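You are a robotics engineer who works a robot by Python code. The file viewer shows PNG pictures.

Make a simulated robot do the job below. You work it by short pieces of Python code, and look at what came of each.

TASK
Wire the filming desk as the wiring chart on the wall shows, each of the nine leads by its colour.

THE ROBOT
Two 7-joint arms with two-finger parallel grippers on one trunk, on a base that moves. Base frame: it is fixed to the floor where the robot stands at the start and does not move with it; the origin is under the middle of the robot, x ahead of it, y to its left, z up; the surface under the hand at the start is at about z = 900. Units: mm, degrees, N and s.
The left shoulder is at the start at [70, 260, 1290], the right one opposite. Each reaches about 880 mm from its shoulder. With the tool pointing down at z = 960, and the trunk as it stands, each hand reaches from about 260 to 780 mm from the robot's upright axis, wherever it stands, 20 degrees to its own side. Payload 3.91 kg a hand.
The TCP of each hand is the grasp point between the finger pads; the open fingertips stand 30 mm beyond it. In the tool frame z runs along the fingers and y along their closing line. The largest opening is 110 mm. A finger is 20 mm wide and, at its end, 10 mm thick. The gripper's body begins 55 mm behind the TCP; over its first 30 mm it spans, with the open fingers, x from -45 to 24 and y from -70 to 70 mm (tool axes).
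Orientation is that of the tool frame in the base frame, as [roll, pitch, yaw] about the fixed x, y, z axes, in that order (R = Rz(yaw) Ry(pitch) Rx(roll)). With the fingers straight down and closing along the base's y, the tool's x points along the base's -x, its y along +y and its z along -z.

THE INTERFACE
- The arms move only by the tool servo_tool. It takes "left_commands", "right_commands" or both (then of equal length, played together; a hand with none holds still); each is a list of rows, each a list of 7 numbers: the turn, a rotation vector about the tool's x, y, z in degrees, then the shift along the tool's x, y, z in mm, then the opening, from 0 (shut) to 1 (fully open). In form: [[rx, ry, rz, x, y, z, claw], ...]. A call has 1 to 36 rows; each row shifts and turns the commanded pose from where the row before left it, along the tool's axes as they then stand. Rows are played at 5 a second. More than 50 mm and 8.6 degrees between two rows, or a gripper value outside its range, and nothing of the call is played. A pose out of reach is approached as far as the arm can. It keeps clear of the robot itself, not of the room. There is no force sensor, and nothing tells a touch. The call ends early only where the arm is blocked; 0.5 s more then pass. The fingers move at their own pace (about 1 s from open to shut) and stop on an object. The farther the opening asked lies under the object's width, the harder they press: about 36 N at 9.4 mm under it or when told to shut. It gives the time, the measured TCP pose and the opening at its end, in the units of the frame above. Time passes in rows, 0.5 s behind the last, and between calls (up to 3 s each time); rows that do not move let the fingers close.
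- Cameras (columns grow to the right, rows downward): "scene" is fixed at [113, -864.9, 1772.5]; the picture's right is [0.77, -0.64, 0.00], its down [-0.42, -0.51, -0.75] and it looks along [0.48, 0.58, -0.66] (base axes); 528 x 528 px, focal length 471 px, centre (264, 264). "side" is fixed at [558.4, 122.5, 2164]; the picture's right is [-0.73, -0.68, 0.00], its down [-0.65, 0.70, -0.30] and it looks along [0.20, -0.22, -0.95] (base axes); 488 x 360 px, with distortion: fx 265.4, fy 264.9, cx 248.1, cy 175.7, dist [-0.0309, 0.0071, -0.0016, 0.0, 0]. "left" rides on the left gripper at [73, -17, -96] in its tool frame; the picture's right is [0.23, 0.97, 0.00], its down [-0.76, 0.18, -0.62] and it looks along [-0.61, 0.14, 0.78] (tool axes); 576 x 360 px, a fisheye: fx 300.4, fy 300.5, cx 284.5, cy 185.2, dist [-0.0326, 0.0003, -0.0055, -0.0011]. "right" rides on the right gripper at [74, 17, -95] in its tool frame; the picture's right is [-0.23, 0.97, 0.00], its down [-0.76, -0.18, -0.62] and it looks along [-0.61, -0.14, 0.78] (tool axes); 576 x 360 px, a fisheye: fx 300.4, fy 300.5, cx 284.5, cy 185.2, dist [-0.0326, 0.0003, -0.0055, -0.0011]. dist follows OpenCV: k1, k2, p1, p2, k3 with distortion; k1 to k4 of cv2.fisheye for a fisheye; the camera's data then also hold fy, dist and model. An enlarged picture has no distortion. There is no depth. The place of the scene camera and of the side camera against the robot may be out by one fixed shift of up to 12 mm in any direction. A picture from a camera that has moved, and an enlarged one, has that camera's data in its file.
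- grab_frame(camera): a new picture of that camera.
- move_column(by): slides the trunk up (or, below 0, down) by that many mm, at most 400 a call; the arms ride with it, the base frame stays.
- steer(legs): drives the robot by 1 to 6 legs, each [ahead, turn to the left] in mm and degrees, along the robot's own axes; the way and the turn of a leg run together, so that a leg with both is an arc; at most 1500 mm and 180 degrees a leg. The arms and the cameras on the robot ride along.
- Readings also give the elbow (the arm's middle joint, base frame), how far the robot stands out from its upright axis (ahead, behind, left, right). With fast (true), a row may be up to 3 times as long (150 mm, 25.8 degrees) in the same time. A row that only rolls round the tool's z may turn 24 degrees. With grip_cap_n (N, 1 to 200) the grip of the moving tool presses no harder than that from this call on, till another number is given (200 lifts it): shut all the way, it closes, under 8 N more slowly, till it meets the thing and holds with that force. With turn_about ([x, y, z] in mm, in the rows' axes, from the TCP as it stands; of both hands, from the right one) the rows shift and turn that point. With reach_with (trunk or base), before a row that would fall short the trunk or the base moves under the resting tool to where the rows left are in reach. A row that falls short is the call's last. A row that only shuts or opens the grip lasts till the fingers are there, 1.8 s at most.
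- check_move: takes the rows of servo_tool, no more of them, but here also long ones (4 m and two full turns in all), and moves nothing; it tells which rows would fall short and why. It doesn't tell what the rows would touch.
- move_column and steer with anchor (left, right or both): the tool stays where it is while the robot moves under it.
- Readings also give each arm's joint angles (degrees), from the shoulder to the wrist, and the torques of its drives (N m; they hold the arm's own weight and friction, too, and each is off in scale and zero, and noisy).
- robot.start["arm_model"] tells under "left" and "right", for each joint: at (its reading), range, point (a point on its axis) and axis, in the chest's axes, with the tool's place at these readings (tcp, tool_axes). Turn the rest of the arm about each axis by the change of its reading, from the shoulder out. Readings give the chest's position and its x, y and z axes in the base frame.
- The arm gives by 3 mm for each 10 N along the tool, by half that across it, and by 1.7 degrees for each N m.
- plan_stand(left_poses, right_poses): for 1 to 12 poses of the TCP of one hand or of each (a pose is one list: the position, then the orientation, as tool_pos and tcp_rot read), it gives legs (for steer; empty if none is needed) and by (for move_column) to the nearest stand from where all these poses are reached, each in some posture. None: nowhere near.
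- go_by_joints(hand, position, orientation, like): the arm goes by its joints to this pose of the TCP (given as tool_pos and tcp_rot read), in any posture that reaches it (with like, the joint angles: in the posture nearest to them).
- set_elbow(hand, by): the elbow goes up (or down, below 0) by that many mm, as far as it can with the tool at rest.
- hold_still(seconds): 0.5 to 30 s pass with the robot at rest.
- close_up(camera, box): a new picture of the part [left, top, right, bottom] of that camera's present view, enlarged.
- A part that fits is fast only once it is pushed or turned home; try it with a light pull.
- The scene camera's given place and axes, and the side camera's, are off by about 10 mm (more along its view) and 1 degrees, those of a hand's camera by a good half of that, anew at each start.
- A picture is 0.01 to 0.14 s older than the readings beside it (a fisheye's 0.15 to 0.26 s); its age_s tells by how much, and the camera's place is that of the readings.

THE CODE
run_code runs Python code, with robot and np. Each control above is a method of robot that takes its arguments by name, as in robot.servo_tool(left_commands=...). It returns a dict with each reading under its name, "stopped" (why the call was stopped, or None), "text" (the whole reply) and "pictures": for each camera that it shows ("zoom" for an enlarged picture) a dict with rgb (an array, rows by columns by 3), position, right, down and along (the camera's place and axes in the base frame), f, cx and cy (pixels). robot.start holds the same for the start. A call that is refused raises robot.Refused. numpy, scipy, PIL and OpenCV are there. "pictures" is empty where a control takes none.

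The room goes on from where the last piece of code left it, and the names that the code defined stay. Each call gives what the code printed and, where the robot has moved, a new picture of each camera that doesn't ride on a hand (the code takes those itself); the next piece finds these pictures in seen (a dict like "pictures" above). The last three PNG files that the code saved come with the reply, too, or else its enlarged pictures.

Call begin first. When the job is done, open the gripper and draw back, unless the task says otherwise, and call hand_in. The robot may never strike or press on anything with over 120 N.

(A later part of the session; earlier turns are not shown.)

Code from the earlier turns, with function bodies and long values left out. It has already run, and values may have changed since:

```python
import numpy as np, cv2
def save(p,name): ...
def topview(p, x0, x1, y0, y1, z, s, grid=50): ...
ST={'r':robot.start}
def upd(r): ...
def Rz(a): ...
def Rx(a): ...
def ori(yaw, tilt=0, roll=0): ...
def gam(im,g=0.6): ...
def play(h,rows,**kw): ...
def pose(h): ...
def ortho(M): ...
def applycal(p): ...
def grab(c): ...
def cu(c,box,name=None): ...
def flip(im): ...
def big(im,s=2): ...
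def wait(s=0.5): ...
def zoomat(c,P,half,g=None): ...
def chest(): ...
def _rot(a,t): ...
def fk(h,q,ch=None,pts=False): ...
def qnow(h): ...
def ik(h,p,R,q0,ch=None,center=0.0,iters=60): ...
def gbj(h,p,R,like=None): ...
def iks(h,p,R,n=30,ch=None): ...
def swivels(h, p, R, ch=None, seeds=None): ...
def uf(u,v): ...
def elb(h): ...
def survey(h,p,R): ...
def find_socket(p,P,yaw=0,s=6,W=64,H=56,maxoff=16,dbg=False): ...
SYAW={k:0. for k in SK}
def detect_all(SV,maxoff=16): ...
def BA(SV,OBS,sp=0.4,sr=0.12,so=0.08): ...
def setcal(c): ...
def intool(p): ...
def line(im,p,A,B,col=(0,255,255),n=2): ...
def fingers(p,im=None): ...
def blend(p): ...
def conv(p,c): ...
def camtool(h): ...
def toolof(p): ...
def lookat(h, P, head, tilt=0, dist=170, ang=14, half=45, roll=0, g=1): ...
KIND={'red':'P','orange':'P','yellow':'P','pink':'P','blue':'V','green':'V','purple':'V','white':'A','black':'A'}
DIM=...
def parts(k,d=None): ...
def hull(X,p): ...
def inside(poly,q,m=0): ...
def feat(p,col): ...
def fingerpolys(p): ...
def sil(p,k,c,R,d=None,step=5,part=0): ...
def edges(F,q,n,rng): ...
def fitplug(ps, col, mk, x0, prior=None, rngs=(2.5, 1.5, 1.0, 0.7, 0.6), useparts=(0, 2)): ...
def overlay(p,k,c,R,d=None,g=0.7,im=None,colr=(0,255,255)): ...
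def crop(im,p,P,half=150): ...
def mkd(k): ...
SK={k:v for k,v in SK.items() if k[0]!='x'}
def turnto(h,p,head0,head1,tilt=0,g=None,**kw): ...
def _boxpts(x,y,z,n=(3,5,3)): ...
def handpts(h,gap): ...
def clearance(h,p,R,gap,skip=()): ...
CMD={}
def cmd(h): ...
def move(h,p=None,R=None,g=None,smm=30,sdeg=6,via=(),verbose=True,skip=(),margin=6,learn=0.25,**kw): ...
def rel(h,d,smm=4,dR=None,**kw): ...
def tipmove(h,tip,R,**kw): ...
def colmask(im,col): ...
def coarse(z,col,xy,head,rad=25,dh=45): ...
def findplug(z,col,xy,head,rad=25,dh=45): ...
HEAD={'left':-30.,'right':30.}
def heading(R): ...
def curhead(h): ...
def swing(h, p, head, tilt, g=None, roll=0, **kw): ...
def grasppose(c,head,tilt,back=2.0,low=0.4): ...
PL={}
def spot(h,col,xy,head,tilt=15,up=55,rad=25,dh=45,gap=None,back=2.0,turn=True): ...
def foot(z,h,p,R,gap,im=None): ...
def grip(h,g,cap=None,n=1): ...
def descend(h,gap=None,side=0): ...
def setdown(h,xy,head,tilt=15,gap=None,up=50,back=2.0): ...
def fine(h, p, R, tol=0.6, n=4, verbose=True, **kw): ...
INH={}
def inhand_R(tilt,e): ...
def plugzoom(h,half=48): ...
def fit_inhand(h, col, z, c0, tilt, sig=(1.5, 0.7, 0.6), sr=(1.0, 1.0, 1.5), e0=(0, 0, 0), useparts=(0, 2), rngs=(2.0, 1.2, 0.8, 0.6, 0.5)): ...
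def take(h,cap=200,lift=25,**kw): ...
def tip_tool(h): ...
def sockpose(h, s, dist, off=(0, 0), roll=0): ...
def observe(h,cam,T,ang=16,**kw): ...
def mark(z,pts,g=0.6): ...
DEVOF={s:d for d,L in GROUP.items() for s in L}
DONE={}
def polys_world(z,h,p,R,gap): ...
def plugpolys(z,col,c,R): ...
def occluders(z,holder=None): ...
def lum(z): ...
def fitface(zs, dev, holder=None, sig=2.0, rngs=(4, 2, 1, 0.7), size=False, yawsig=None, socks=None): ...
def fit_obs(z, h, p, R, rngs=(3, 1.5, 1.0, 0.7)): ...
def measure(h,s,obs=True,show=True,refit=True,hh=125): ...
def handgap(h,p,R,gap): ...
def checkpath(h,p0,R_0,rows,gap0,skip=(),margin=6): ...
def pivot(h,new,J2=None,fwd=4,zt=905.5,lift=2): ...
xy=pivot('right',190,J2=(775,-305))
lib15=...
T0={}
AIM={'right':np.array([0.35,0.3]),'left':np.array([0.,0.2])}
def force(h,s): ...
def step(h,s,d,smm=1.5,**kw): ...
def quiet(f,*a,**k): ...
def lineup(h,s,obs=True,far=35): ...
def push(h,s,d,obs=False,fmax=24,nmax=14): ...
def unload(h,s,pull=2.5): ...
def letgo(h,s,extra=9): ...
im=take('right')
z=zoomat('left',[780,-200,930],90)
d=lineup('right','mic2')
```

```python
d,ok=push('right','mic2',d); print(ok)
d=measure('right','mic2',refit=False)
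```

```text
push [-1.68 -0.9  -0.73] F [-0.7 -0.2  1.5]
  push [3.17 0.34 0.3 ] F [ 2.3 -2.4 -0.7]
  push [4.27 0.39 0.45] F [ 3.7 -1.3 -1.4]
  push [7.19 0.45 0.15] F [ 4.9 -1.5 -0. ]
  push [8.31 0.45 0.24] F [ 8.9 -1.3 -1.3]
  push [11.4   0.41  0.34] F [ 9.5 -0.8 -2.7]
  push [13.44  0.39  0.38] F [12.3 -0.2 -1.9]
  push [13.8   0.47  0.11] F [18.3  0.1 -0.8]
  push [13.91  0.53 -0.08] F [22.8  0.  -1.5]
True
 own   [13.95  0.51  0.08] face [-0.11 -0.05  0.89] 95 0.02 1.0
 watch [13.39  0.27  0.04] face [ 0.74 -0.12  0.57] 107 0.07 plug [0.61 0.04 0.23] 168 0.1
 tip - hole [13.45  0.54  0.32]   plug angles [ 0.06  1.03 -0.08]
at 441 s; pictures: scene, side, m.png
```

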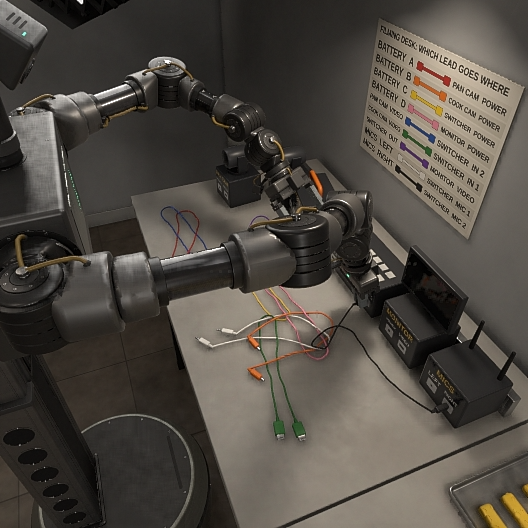

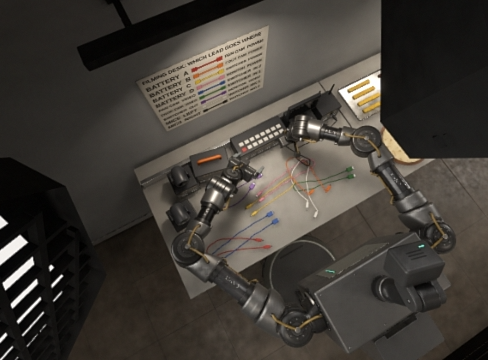

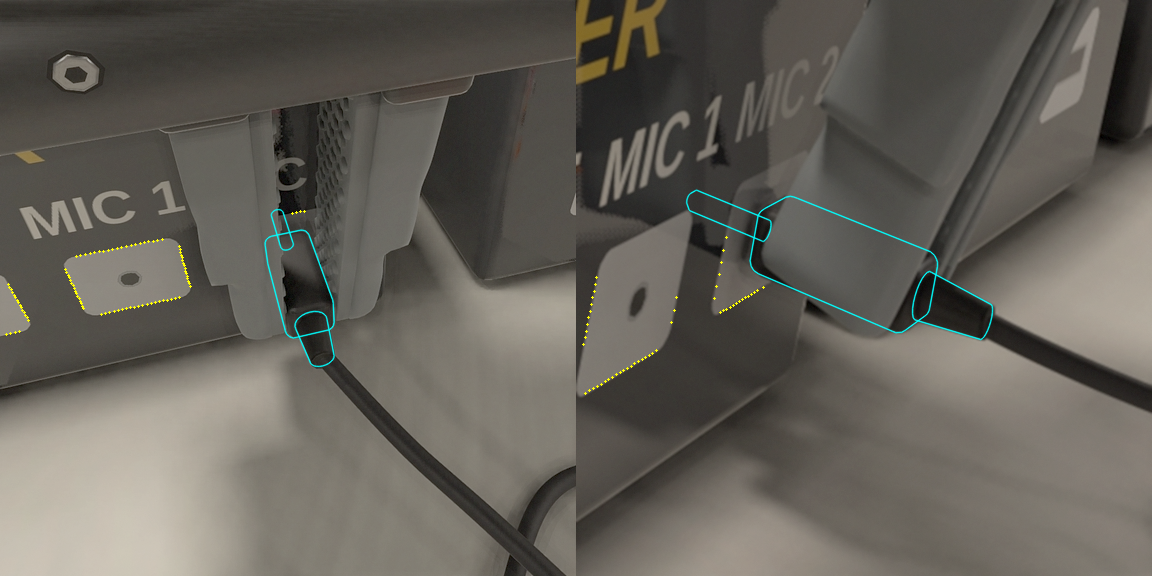

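```python
unload('right','mic2'); letgo('right','mic2')
swing('left',[720,250,1100],-30,15)
swing('right',[640,-190,1100],25,-12,g=1); wait()
g=grab('right'); T5=zoomat('right',[680,-150,900],130,g); save(gam(topview(T5,500,860,-330,40,904,2.8,20),0.8),'a.png')
```

```text
pulled [13.29  0.47  0.62] F [-3.  -1.7 -0.2]
left at [ 717.5  250.8 1098.1] err [-2.5  0.8 -1.9] [0.1 0.2 0.3] gap 109.8 q [111, 42, -109, 115, -68, 2, 134]
right at [ 640.3 -190.6 1098.3] err [ 0.3 -0.6 -1.7] [-0.1 -0.  -0.1] gap 109.6 q [118, 21, -118, 112, -70, 28, 151]
at 452 s; pictures: scene, side, a.png
```

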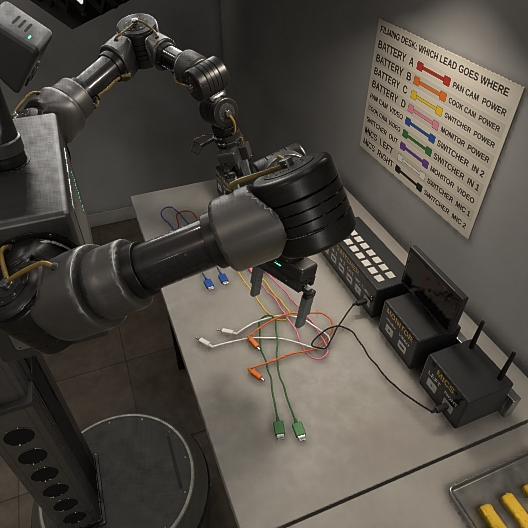

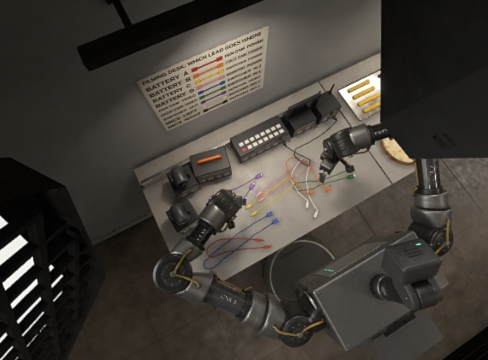

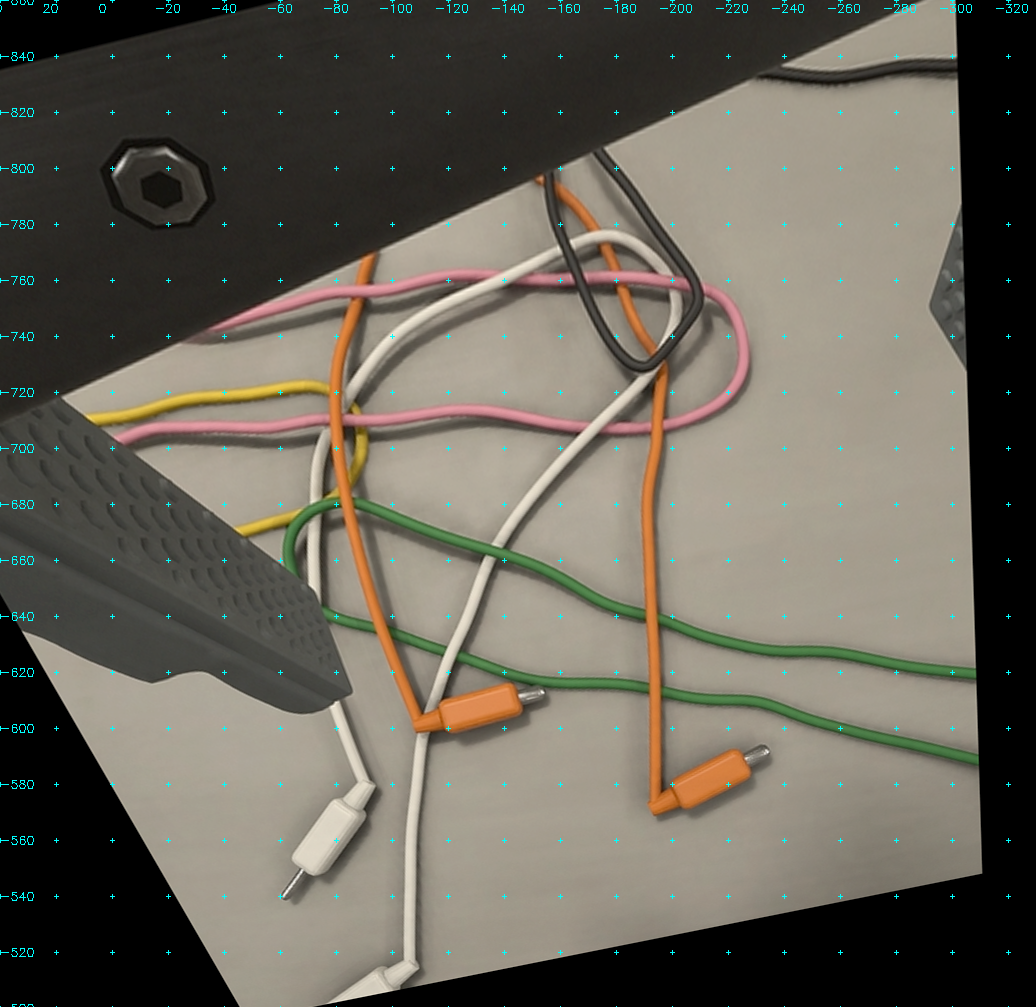

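```python
def overview(name='o.png',x=(470,930),y=(-500,600),s=1.0):
    sd=grab('side'); z=zoomat('side',[720,(y[0]+y[1])/2,900],max(50,int((y[1]-y[0])*0.105)),sd); z['position']=z['position']+SIDEOFF
    save(gam(topview(z,*x,*y,904,s,50),0.8),name); return z
SIDEOFF=np.array([-9,0,0.])
def reach(h,p,R,ch=None):
    o=[(int(q[2]),int(m),int(q[6])) for q,m,e in swivels(h,p,R,ch) if m>0]; return o
for tl in (15,20):
    print('left out',tl,reach('left',[872,-48,963],ori(0,tl)))
    print('left in2',tl,reach('left',[872,-6,963],ori(0,tl)))
print('right purple',reach('right',[785,60,932],ori(280,15)),reach('right',[770,115,932],ori(280,15)))
swing('left',[700,170,1060],-50,5); wait()
g=grab('left'); z=zoomat('left',[770,90,900],100,g); save(gam(topview(z,680,890,-20,220,905,4,20),0.8),'a.png')
```

```text
left out 15 [(-35, 4, 88)]
left in2 15 [(-140, 6, 166), (-125, 7, 152), (-110, 7, 139), (-95, 7, 129), (-80, 7, 120), (-65, 8, 113), (-50, 10, 106), (-35, 10, 98), (-20, 9, 81)]
left out 20 [(-140, 0, 168), (-125, 2, 153), (-110, 2, 140), (-95, 2, 130), (-80, 3, 121), (-65, 5, 113), (-50, 7, 104), (-35, 7, 91)]
left in2 20 [(-140, 7, 171), (-125, 10, 158), (-110, 12, 147), (-95, 13, 138), (-80, 11, 129), (-65, 10, 120), (-50, 11, 111), (-35, 12, 100)]
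right purple [] []
left at [ 701.7  172.6 1060.6] err [1.7 2.6 0.6] [ 0.1 -0.   0.2] gap 109.8 q [107, 27, -110, 109, -70, 8, 122]
at 454 s; pictures: scene, side, a.png
```

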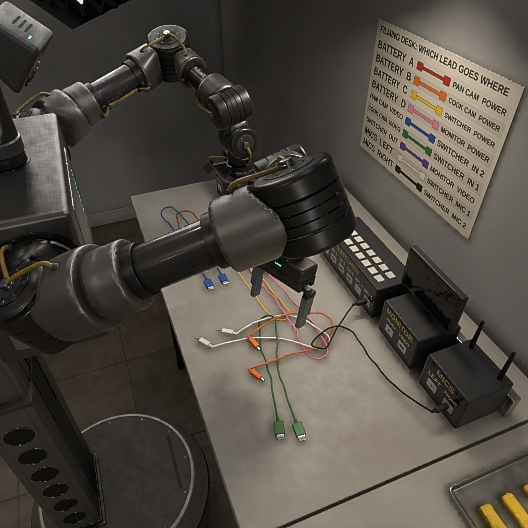

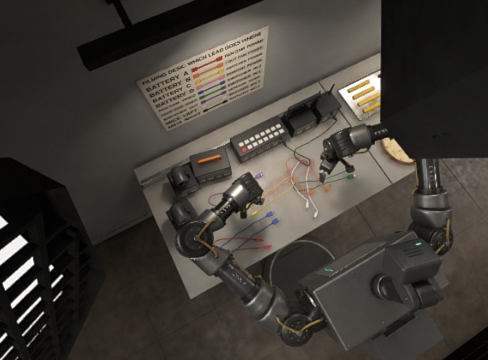

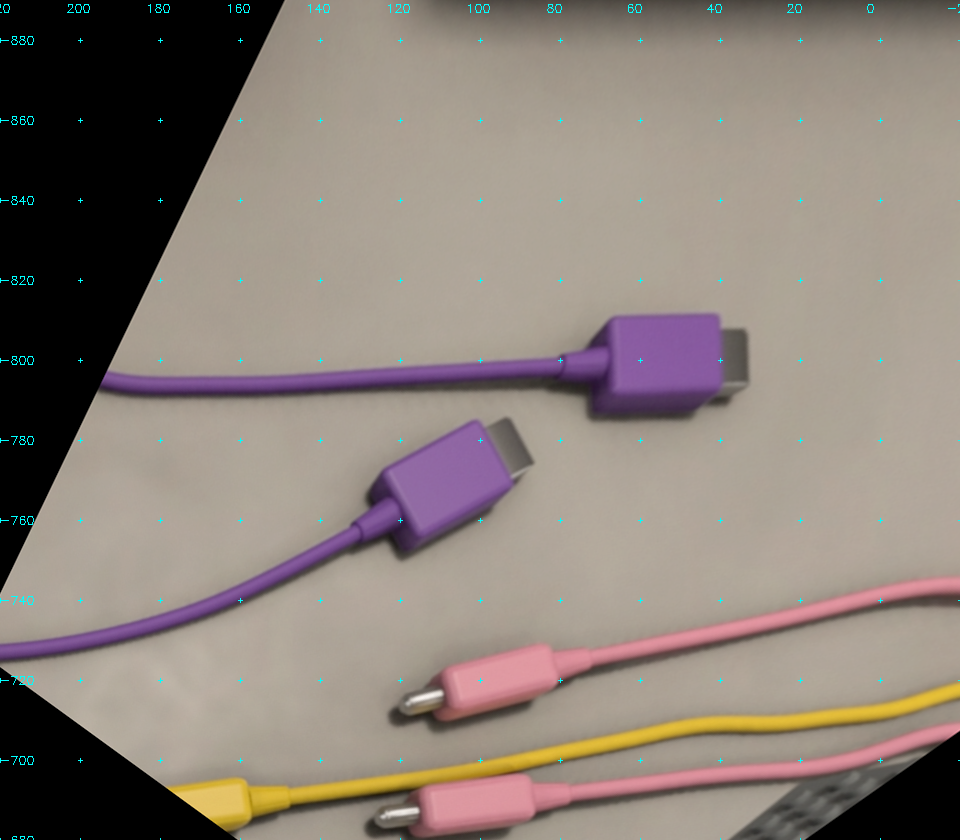

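```python
swing('right',[660,-330,1080],25,5)
im=spot('left','purple',[799,55],-88,dh=20,rad=12); 
im2=take('left',cap=15,lift=12); save(np.hstack([im,im2[:,576:]]),'a.png')
del INH['left']
swing('left',[800,10,950],-60,15,smm=10,verbose=False)
setdown('left',[795,-35],-3,gap=30)
swing('left',[740,170,1080],-40,25,g=1)
swing('right',[770,-90,1020],20,15,g=0.45)
im=spot('right','purple',[795,-35],12,dh=70,rad=25); save(im,'b.png')
```

```text
right at [ 660.8 -330.  1077.4] err [ 0.8  0.  -2.6] [-0.2 -0.1 -0. ] gap 109.6 q [120, 47, -125, 120, -66, 8, 134]
left at [799.2  47.1 988.9] err [ 0.1 -2.6  1.9] [-0.1 -0.  -0.1] gap 49.6 q [97, 8, -116, 72, -53, 19, 72]
purple coarse [  1.2 799.   54.5 -88. ] fit [798.94  55.2  -88.39] 0.044 1.0
left gap 31.9 [799.28  46.73 988.4 ]
left at [796.7  65.2 932.4] err [-2.   0.2  0.4] [-0.1  0.1 -0.1] gap 31.9 q [91, 9, -118, 70, -50, 16, 68]
left gap 19.4 [796.54  65.   932.3 ]
left gap 19.2 [796.54  65.   932.3 ]
left in hand [-0.86  0.2  -0.1  -0.04  0.08 -0.29] c [-1.49  0.2  28.83] 0.073 0.99
left in hand [ 0.04  0.01  0.03  0.08  0.21 -0.84] c [-1.53  0.21 28.81] 0.06 1.0
left at [786.2 -34.8 932.5] err [ 0.9 -0.4  0. ] [ 0.1 -0.  -0.3] gap 19.2 q [85, -8, -105, 63, -70, -12, 158]
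left gap 31.9 [786.31 -34.9  932.4 ]
left at [ 738.5  169.4 1082.6] err [-1.5 -0.6  2.6] [0.1 0.  0. ] gap 110.1 q [101, 37, -98, 114, -65, -8, 127]
right at [ 772.2  -89.5 1020.4] err [2.2 0.5 0.4] [-0.   0.1 -0.3] gap 49.7 q [105, 12, -118, 94, -58, -1, 153]
right at [799.9 -33.1 986.9] err [-0.2  0.8 -0.1] [-0.2 -0.   0.2] gap 49.7 q [99, 1, -118, 78, -58, 1, 157]
purple coarse [  0.95 798.   -10.5  -58.  ] fit [797.4  -10.73 -77.27] 0.096 0.98
at 479 s; pictures: scene, side, a.png, b.png
```

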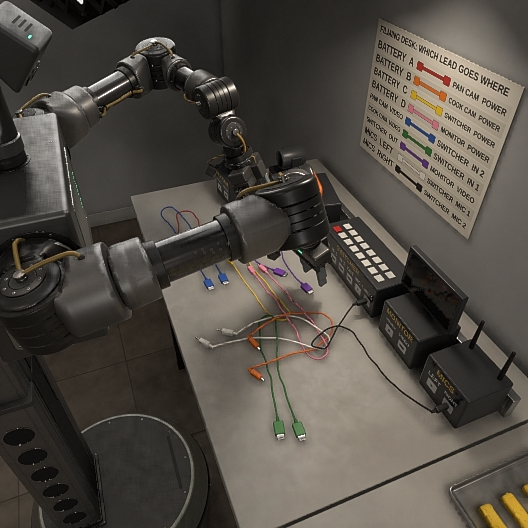

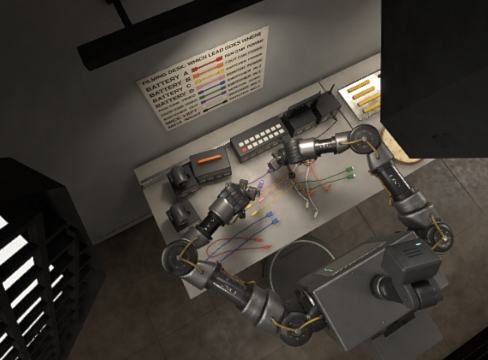

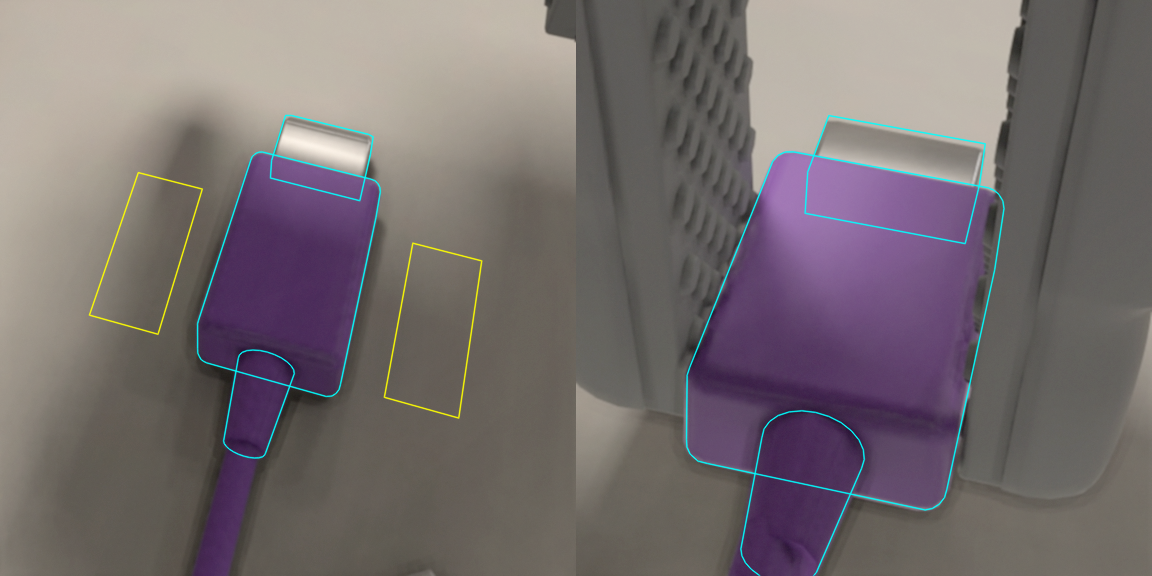

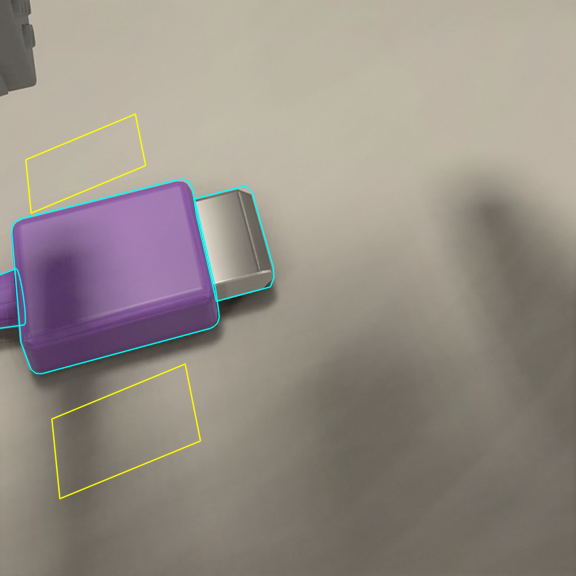

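```python
for tl in (10,15):
    p,R=grasppose(PL['right']['c'],283,tl); print(tl,reach('right',p,R),reach('right',p+[0,0,55],R),clearance('right',p,R,32)[1:3])
```

```text
10 [(-140, 1, 240), (-125, 1, 225), (-110, 0, 212), (-65, 0, 192), (-35, 0, 188), (-20, 1, 184), (-5, 2, 172)] [(-140, 2, 244), (-125, 4, 230)] [(np.float64(28.61881877194118), 'body', 'sw'), (np.float64(61.18357968550132), 'cam', 'bat')]
15 [(-35, 2, 185), (-20, 2, 180)] [] [(np.float64(30.331489203191282), 'body', 'sw'), (np.float64(55.979713264154), 'cam', 'bat')]
at 479 s; pictures: none, as the robot has not moved
```

```python
def baseturn(a,ahead=0,anchor='both'):
    kw={} if anchor is None else {'anchor':anchor}
    b={h:pose(h)[0] for h in('left','right')}
    r=upd(robot.steer(legs=[[ahead,a]],**kw)); CMD.clear(); c,C=chest()
    print('base',r['stopped'],c.round(),'heading',round(np.degrees(np.arctan2(C[1,0],C[0,0])),1),[(pose(h)[0]-b[h]).round() for h in b],elb('left'),elb('right'),[l for l in r['text'].split('\n') if 'short' in l])
    if anchor!='both':
        for h in b:
            if anchor!=h: HEAD[h]+=a
ch=(chest()[0],Rz(14)); p,R=grasppose(PL['right']['c'],283,15); print(reach('right',p,R,ch)); print(reach('right',[872,-282,963],ori(0,15),ch))
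swing('right',[770,-90,1020],60,15,verbose=False)
baseturn(14)
im=spot('right','purple',[797,-11],283,dh=20,rad=12)
im2=take('right'); save(np.hstack([im,im2[:,576:]]),'a.png')
```

```text
[(-140, 7, 256), (-125, 11, 248)]
[(-140, 7, 149), (-125, 22, 144), (-110, 21, 139), (-95, 14, 135), (-80, 7, 132), (-65, 0, 128)]
base None [ 190.   -0. 1290.] heading 13.8 [array([ 2.,  2., -0.]), array([0., 0., 0.])] [ 531.  442. 1339.] [ 672. -345. 1385.] []
right at [797.1 -15.4 986.9] err [-1.1  0.7 -0.1] [-0.1  0.1 -0.1] gap 49.7 q [104, 1, -132, 76, -67, 20, -107]
purple coarse [  1.2 796.5 -12.  283. ] fit [796.52 -11.65 282.34] 0.064 1.0
right gap 31.7 [797.58 -15.32 986.4 ]
right at [794.2  -2.7 931.3] err [-0.2 -0.6 -0.7] [-0.2  0.1 -0.3] gap 31.7 q [96, -2, -132, 70, -66, 16, -107]
right gap 19.4 [794.24  -2.2  931.3 ]
right gap 19.1 [794.68  -2.26 931.4 ]
right in hand [-0.54  0.22 -0.16  0.04  0.09  0.04] c [-2.02  0.22 28.57] 0.065 1.0
right in hand [ 0.05  0.03  0.01  0.1   0.21 -0.09] c [-2.07  0.25 28.58] 0.056 1.0
at 497 s; pictures: scene, side, a.png
```

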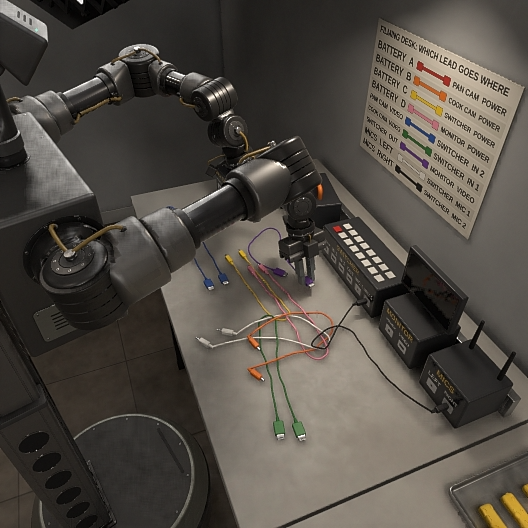

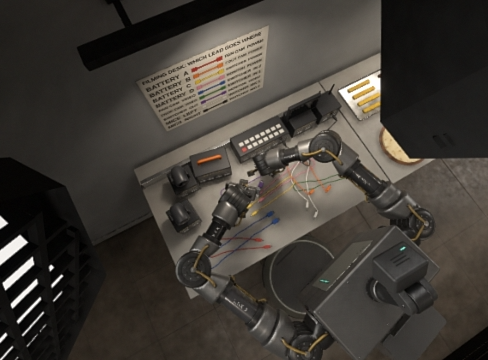

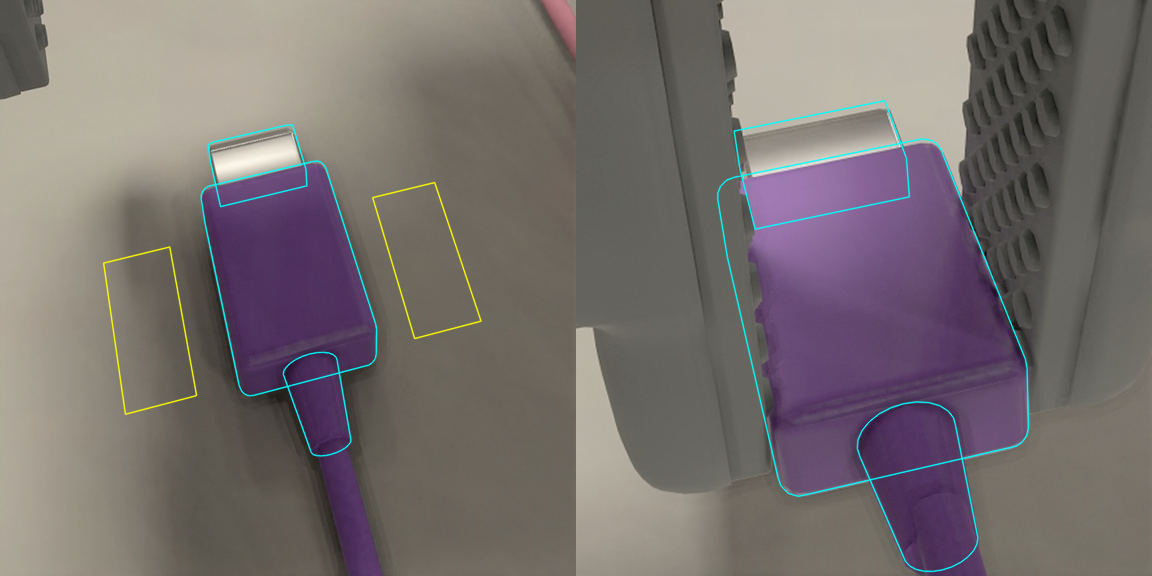

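```python
DIM['V'].update(ch=1.3,pb=6.9,pc=2.25)
move('right',[780,-60,1090],ori(283,10),smm=15,verbose=False)
swing('right',[760,-110,1100],130,10,smm=15,verbose=False); z1=plugzoom('right',110)
swing('right',[740,-170,1080],20,15,smm=15); z2=plugzoom('right',110)
save(np.hstack([gam(flip(z1),.7),gam(flip(z2),.7)]),'a.png')
```

```text
right at [ 740.7 -169.4 1079. ] err [ 0.7  0.6 -1. ] [-0.   0.1  0.2] gap 19.2 q [112, 46, -112, 124, -72, -4, 159]
at 507 s; pictures: scene, side, a.png
```

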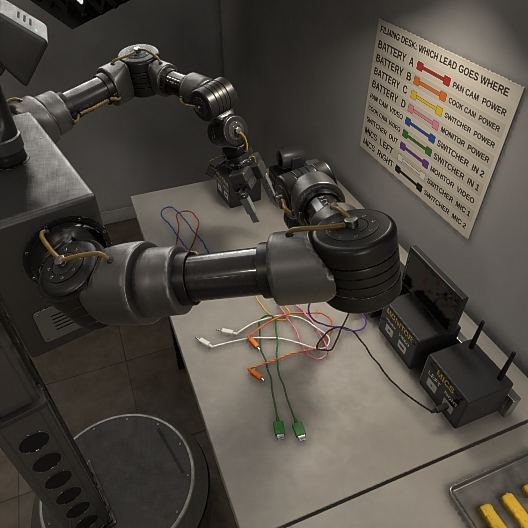

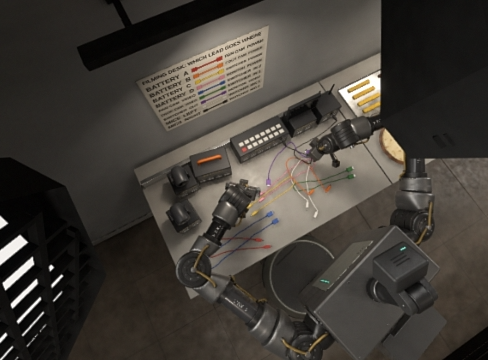

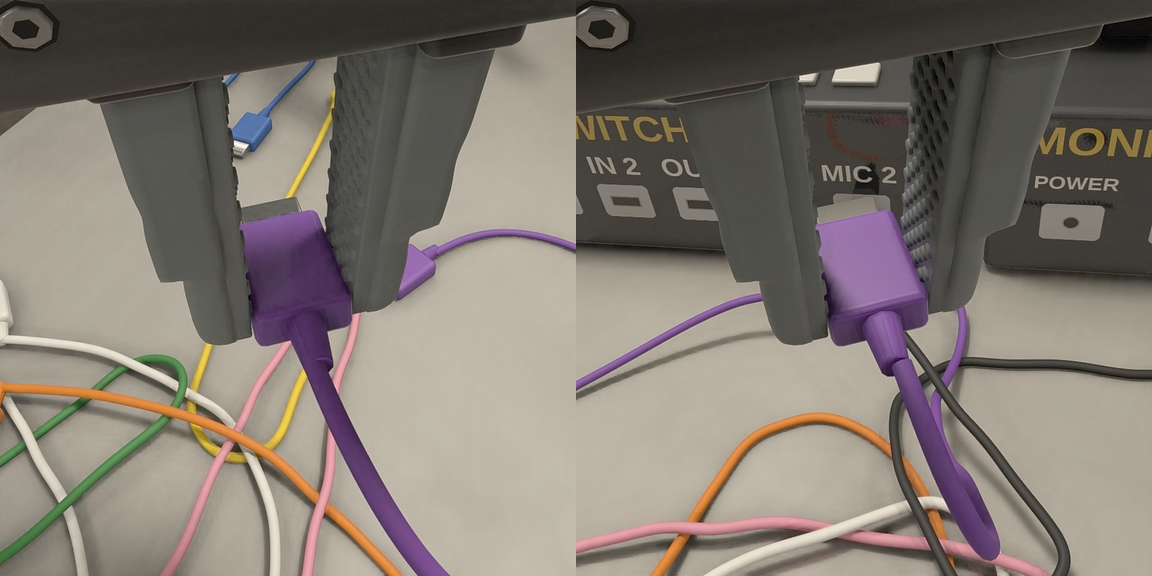

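```python
observe('left',np.array([690,130,1120.]),[820,-170,940])
z=zoomat('left',[820,-170,960],95); save(gam(big(flip(z),1.6),.7),'a.png')
```

```text
left gap 110.1 [ 739.85  167.93 1081.8 ]
left at [ 753.4   44.8 1093.4] err [-3.   2.1 -0.4] [ 0.1 -0.3 -0.1] gap 110.1 q [94, 10, -93, 92, -49, -2, 98]
  elbow [ 552.  394. 1309.] head -60 tilt 39
at 510 s; pictures: scene, side, a.png
```

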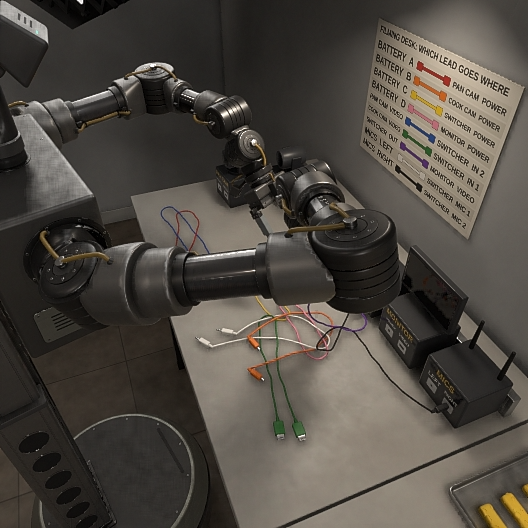

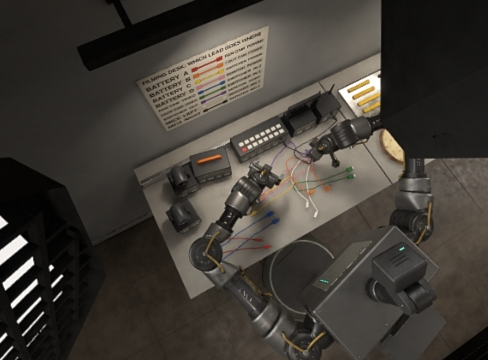

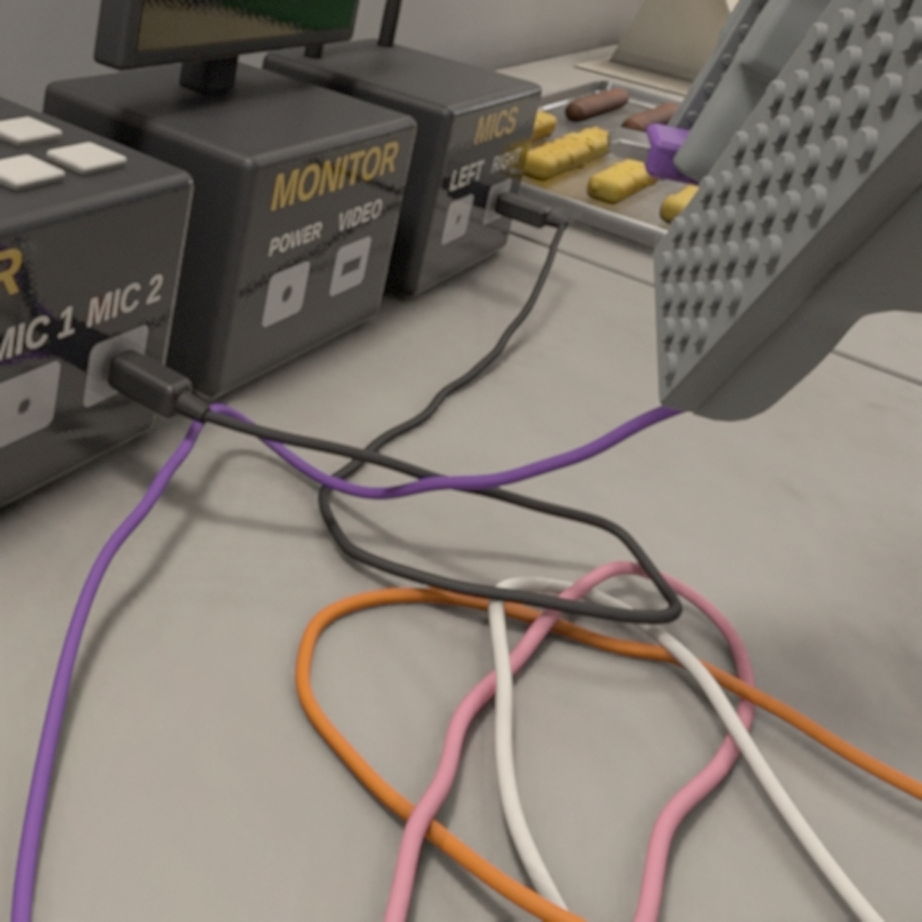

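```python
src=open('lib14.py').read().replace("    dev=DEVOF[s]; F=Rz(SYAW[s]); I=INH[h]; g=grab(h)","    wait(0.5); dev=DEVOF[s]; F=Rz(SYAW[s]); I=INH[h]; g=grab(h)"); open('lib14.py','w').write(src); exec(src)
swing('right',[750,-290,1040],5,15,smm=12)
observe('left',np.array([750,60,1085.]),SK['monV'])
d=lineup('right','monV')
```

```text
right at [ 752.2 -290.9 1038.5] err [ 2.2 -0.9 -1.5] [ 0.3 -0.2  0.3] gap 19.1 q [111, 63, -117, 120, -71, -10, 154]
left gap 110.1 [ 753.77   44.37 1093.2 ]
left at [ 816.7  -29.2 1070.3] err [-0.8  0.3 -2.4] [ 0.3  0.1 -0.1] gap 110.1 q [88, -1, -94, 71, -39, 0, 88]
  elbow [ 574.  321. 1274.] head -60 tilt 46
right in hand [-0.02 -0.06 -0.01  0.28  0.27 -0.12] c [-2.05  0.2  28.59] 0.07 1.0
 own   [-8.64 -0.54 -0.37] face [ 0.28 -0.63  0.92] 92 0.01 1.0
 watch [-8.9  -0.65 -0.34] face [-0.17  0.01  1.43] 131 0.03 plug [ 0.29 -0.04 -0.  ] 143 0.16
 tip - hole [-8.9  -0.51 -0.22]   plug angles [ 0.13 -0.09 -0.22]
  lined [-3.87  0.16  0.97]
  lined [-0.87  0.5   0.09]
at 521 s; pictures: scene, side, m.png
```

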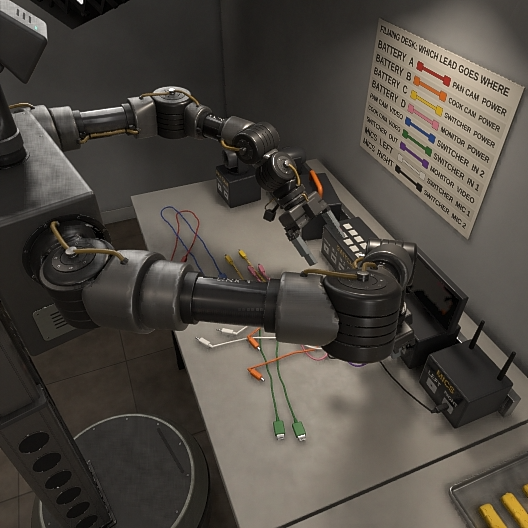

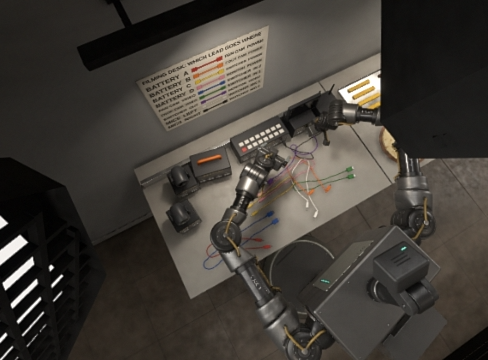

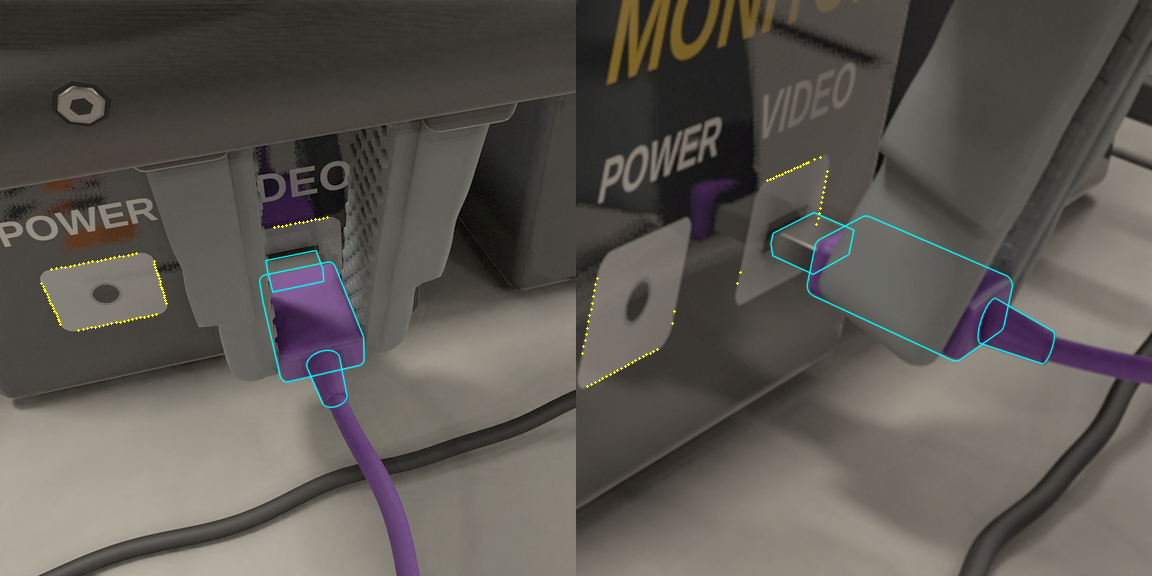

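```python
d,ok=push('right','monV',d); print(ok)
d=measure('right','monV',refit=False)
```

```text
push [0.99 1.07 0.11] F [2.4 0.9 0.8]
  push [2.19 0.69 0.1 ] F [ 3.1  1.9 -0.6]
  push [3.76 0.42 0.09] F [6.7 2.7 0.6]
  push [5.13 0.42 0.1 ] F [10.7  1.5 -0.2]
  push [ 9.14  0.42 -0.  ] F [ 8.5 -0.1 -1.3]
  push [9.1  0.39 0.06] F [12.5  1.3 -0.6]
  push [ 9.51  0.47 -0.14] F [14.8  2.6  0.1]
  push [ 9.63  0.51 -0.18] F [19.9  2.2 -0.4]
True
 own   [ 9.76  0.51 -0.24] face [ 0.49 -1.16  0.09] 76 0.01 1.0
 watch [9.22 0.15 0.01] face [-0.59 -0.77  0.64] 83 0.06 plug [ 0.64 -0.27 -0.08] 128 0.11
 tip - hole [9.14 0.53 0.22]   plug angles [ 0.13  1.02 -0.37]
at 531 s; pictures: scene, side, m.png
```

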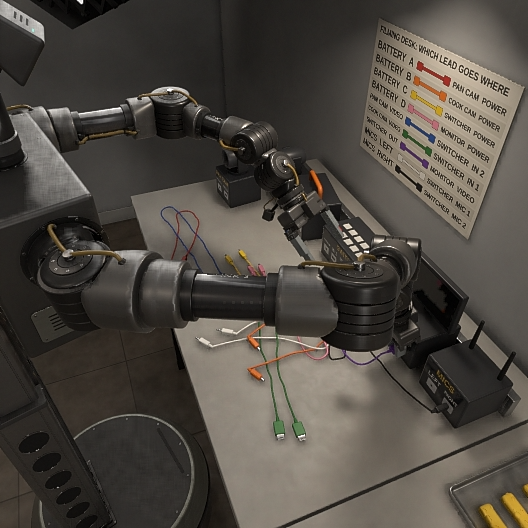

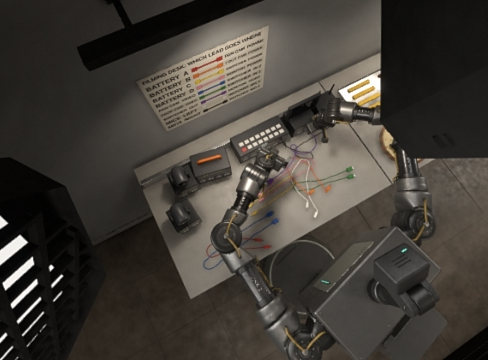

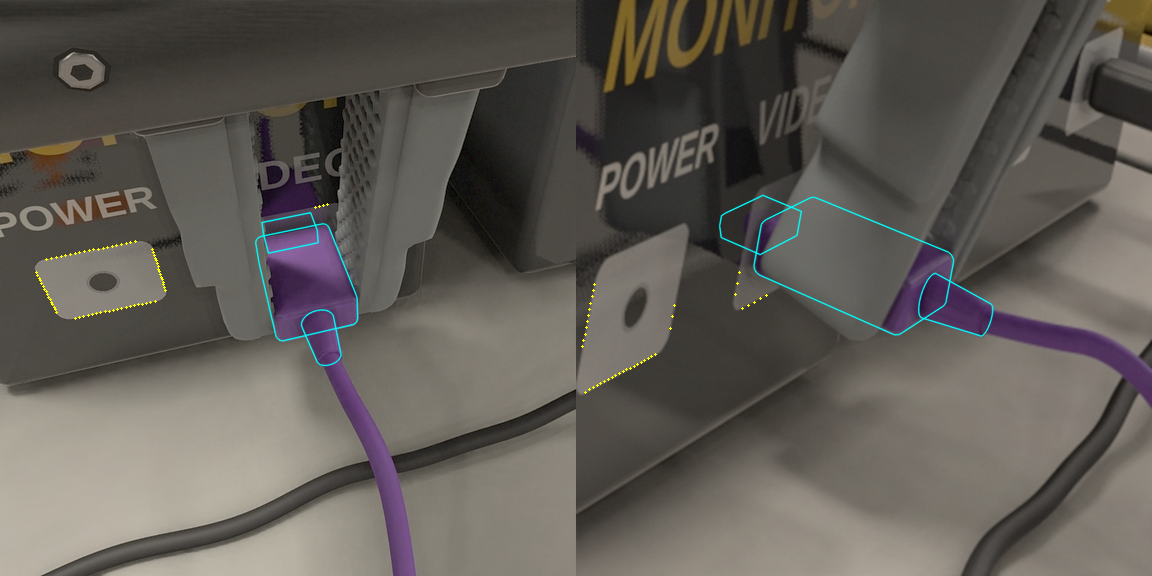

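```python
unload('right','monV'); letgo('right','monV')
swing('right',[720,-330,1080],25,15,g=1)
swing('left',[720,130,1070],-45,5)
baseturn(-22)
wait(); g=grab('left'); z=zoomat('left',[790,30,900],120,g); save(gam(topview(z,660,900,-140,180,905,3,20),0.8),'a.png')
```

```text
pulled [9.26 0.57 0.19] F [-4.6  0.5  1. ]
right at [ 716.  -330.5 1079.7] err [-4.  -0.5 -0.3] [ 0.3 -0.3  0.1] gap 110.1 q [117, 75, -113, 125, -76, -2, 129]
left at [ 721.3  127.5 1069.8] err [ 1.3 -2.5 -0.2] [-0.1 -0.   0.3] gap 110.1 q [104, 0, -106, 82, -71, 14, 115]
base None [ 191.   -1. 1292.] heading -9.1 [array([ 1., -9., -1.]), array([ -5., -10.,   1.])] [ 655.  362. 1380.] [ 483. -524. 1380.] []
at 546 s; pictures: scene, side, a.png
```

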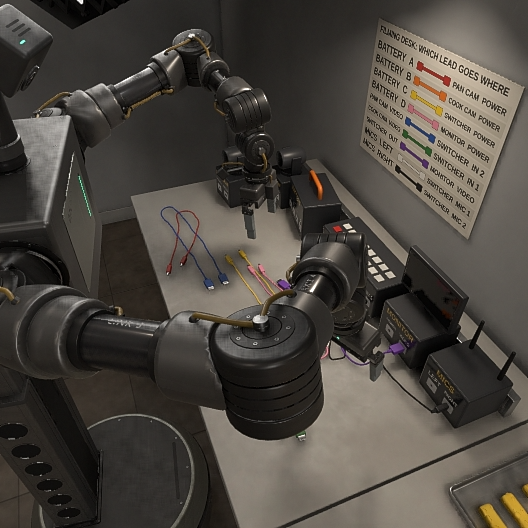

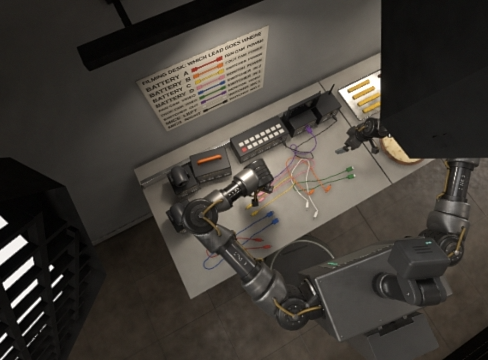

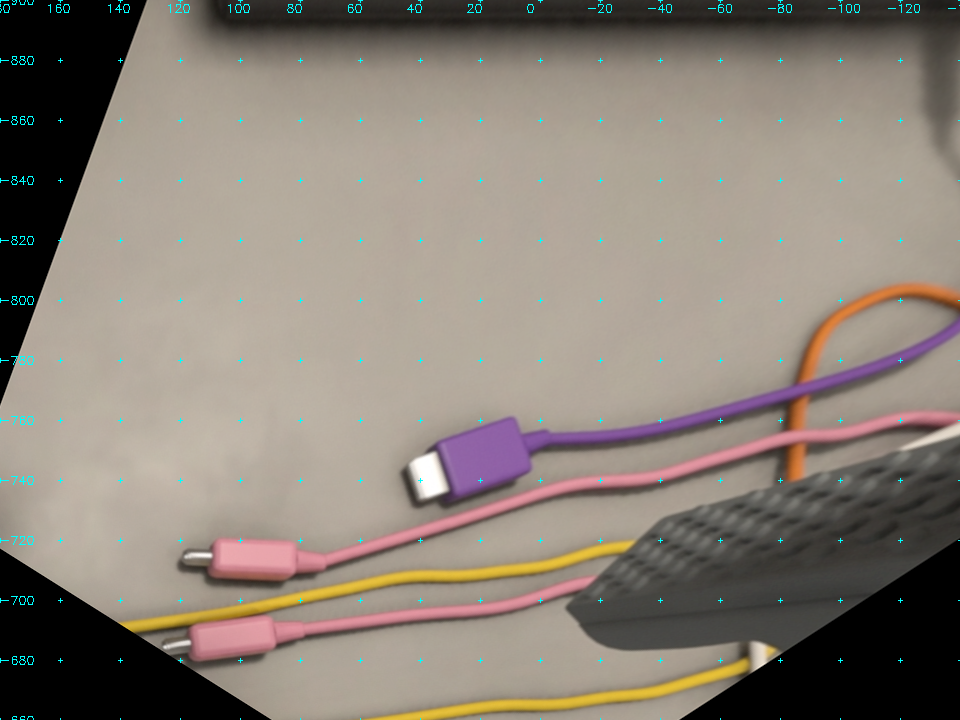

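```python
print('right out',reach('right',[872,-48,963],ori(0,15)),reach('right',[838,-48,963],ori(0,15)))
swing('left',[740,270,1100],-40,20)
im=spot('right','purple',[747,20],110,tilt=0,dh=20,rad=12)
xy=pivot('right',85,J2=(785,-5),fwd=0,zt=905)
im2=spot('right','purple',xy,85,dh=40,rad=20); save(np.hstack([im,im2]),'a.png')
```

```text
right out [(-35, 3, 79), (-20, 2, 45)] [(-140, 2, 166), (-125, 5, 153), (-110, 6, 141), (-95, 7, 131), (-80, 7, 123), (-65, 7, 115), (-50, 7, 107), (-35, 7, 98), (-20, 5, 81)]
left at [ 740.9  267.8 1100.8] err [ 0.9 -2.2  0.8] [-0.   0.1 -0.1] gap 110.1 q [114, 60, -111, 120, -67, 1, 118]
['right hand out of reach, approached as far as the arm can: row 14 (row 14: joint 2 at its end (1 is at the shoulder); short by 8.0 mm and 2.0 degrees)', "right joints allow a turn about the tool's z of: [130.0, -220.0]"]
right at [739.1  27.1 986.1] err [-3.5 -5.1  0.7] [ 0.1 -0.2 -1.4] gap 49.7 q [90, -24, -106, 44, -79, 11, 42]
Traceback (most recent call last):
  File "code98", line 4, in <module>
    im=spot('right','purple',[747,20],110,tilt=0,dh=20,rad=12)
RuntimeError: move fell short
at 551 s; pictures: scene, side
```

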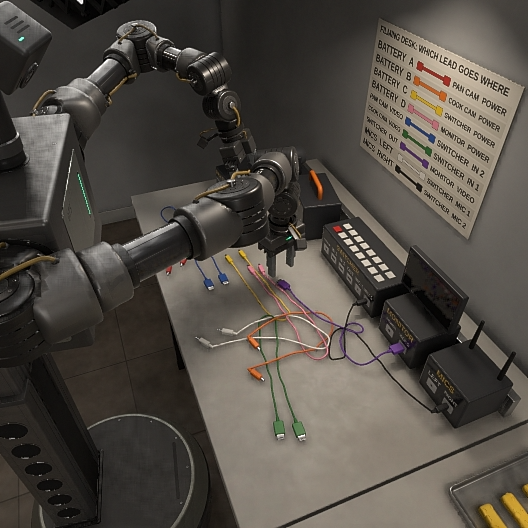

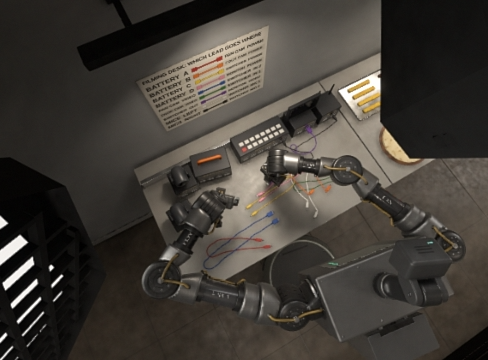

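```python
HEAD['right']=108.6
for a in (0,3,6):
    ch=(chest()[0],Rz(a)); print(a,reach('right',[872,-48,963],ori(0,15),ch),reach('right',[747,20,935],ori(110,0),ch)[:4])
swing('right',[735,-20,1010],105,5,verbose=False)
baseturn(12)
im=spot('right','purple',[747,20],110,tilt=0,dh=20,rad=12)
xy=pivot('right',85,J2=(785,-5),fwd=0,zt=905)
im2=spot('right','purple',xy,85,dh=40,rad=20); save(np.hstack([im,im2]),'a.png')
```

```text
0 [(-140, 7, 167), (-125, 16, 155), (-110, 18, 144), (-95, 11, 135), (-80, 7, 127), (-65, 5, 120), (-50, 4, 112), (-35, 5, 104), (-20, 10, 93)] [(-140, 7, 72), (-125, 11, 61), (-110, 12, 51), (-95, 1, 43)]
3 [(-140, 7, 169), (-125, 21, 158), (-110, 18, 148), (-95, 11, 140), (-80, 5, 133), (-65, 1, 126), (-20, 0, 103), (-5, 12, 84)] [(-140, 7, 74), (-125, 15, 64), (-110, 12, 55), (-95, 1, 48)]
6 [(-140, 7, 171), (-125, 22, 161), (-110, 18, 152), (-95, 10, 144), (-80, 4, 137)] [(-140, 7, 76), (-125, 20, 66), (-110, 13, 58), (-95, 2, 52)]
base None [ 191.    0. 1293.] heading 3.1 [array([-2.,  3.,  0.]), array([-0.,  2.,  0.])] [ 521.  504. 1382.] [ 653. -260. 1323.] []
right at [742.1  31.9 983.5] err [-0.4 -0.3 -1.9] [-0.  -0.2 -0.1] gap 49.7 q [95, -5, -111, 72, -72, 12, 60]
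purple coarse [  1.19 747.5   21.   110.  ] fit [747.59  20.42 108.41] 0.065 1.0
right gap 28.9 [742.22  30.69 982.6 ]
right at [748.5  20.4 936.3] err [ 0.9 -0.1  1.3] [-0.1 -0.  -0. ] gap 28.9 q [92, -5, -116, 69, -66, 10, 60]
right gap 19.6 [747.29  19.63 935.2 ]
right at [786.2  19.7 934.8] err [-0.9  1.3 -0.5] [ 0.2  0.2 -0.2] gap 19.6 q [89, -8, -114, 53, -70, 13, 72]
right gap 28.7 [786.34  19.83 934.6 ]
right at [784.9  21.5 989.6] err [-2.6 -2.1  2.6] [ 0.  0. -0.] gap 49.7 q [91, 6, -102, 71, -64, 9, 75]
purple coarse [  1.19 786.05  18.91  81.  ] fit [785.98  18.61  82.07] 0.042 1.0
at 568 s; pictures: scene, side, a.png
```

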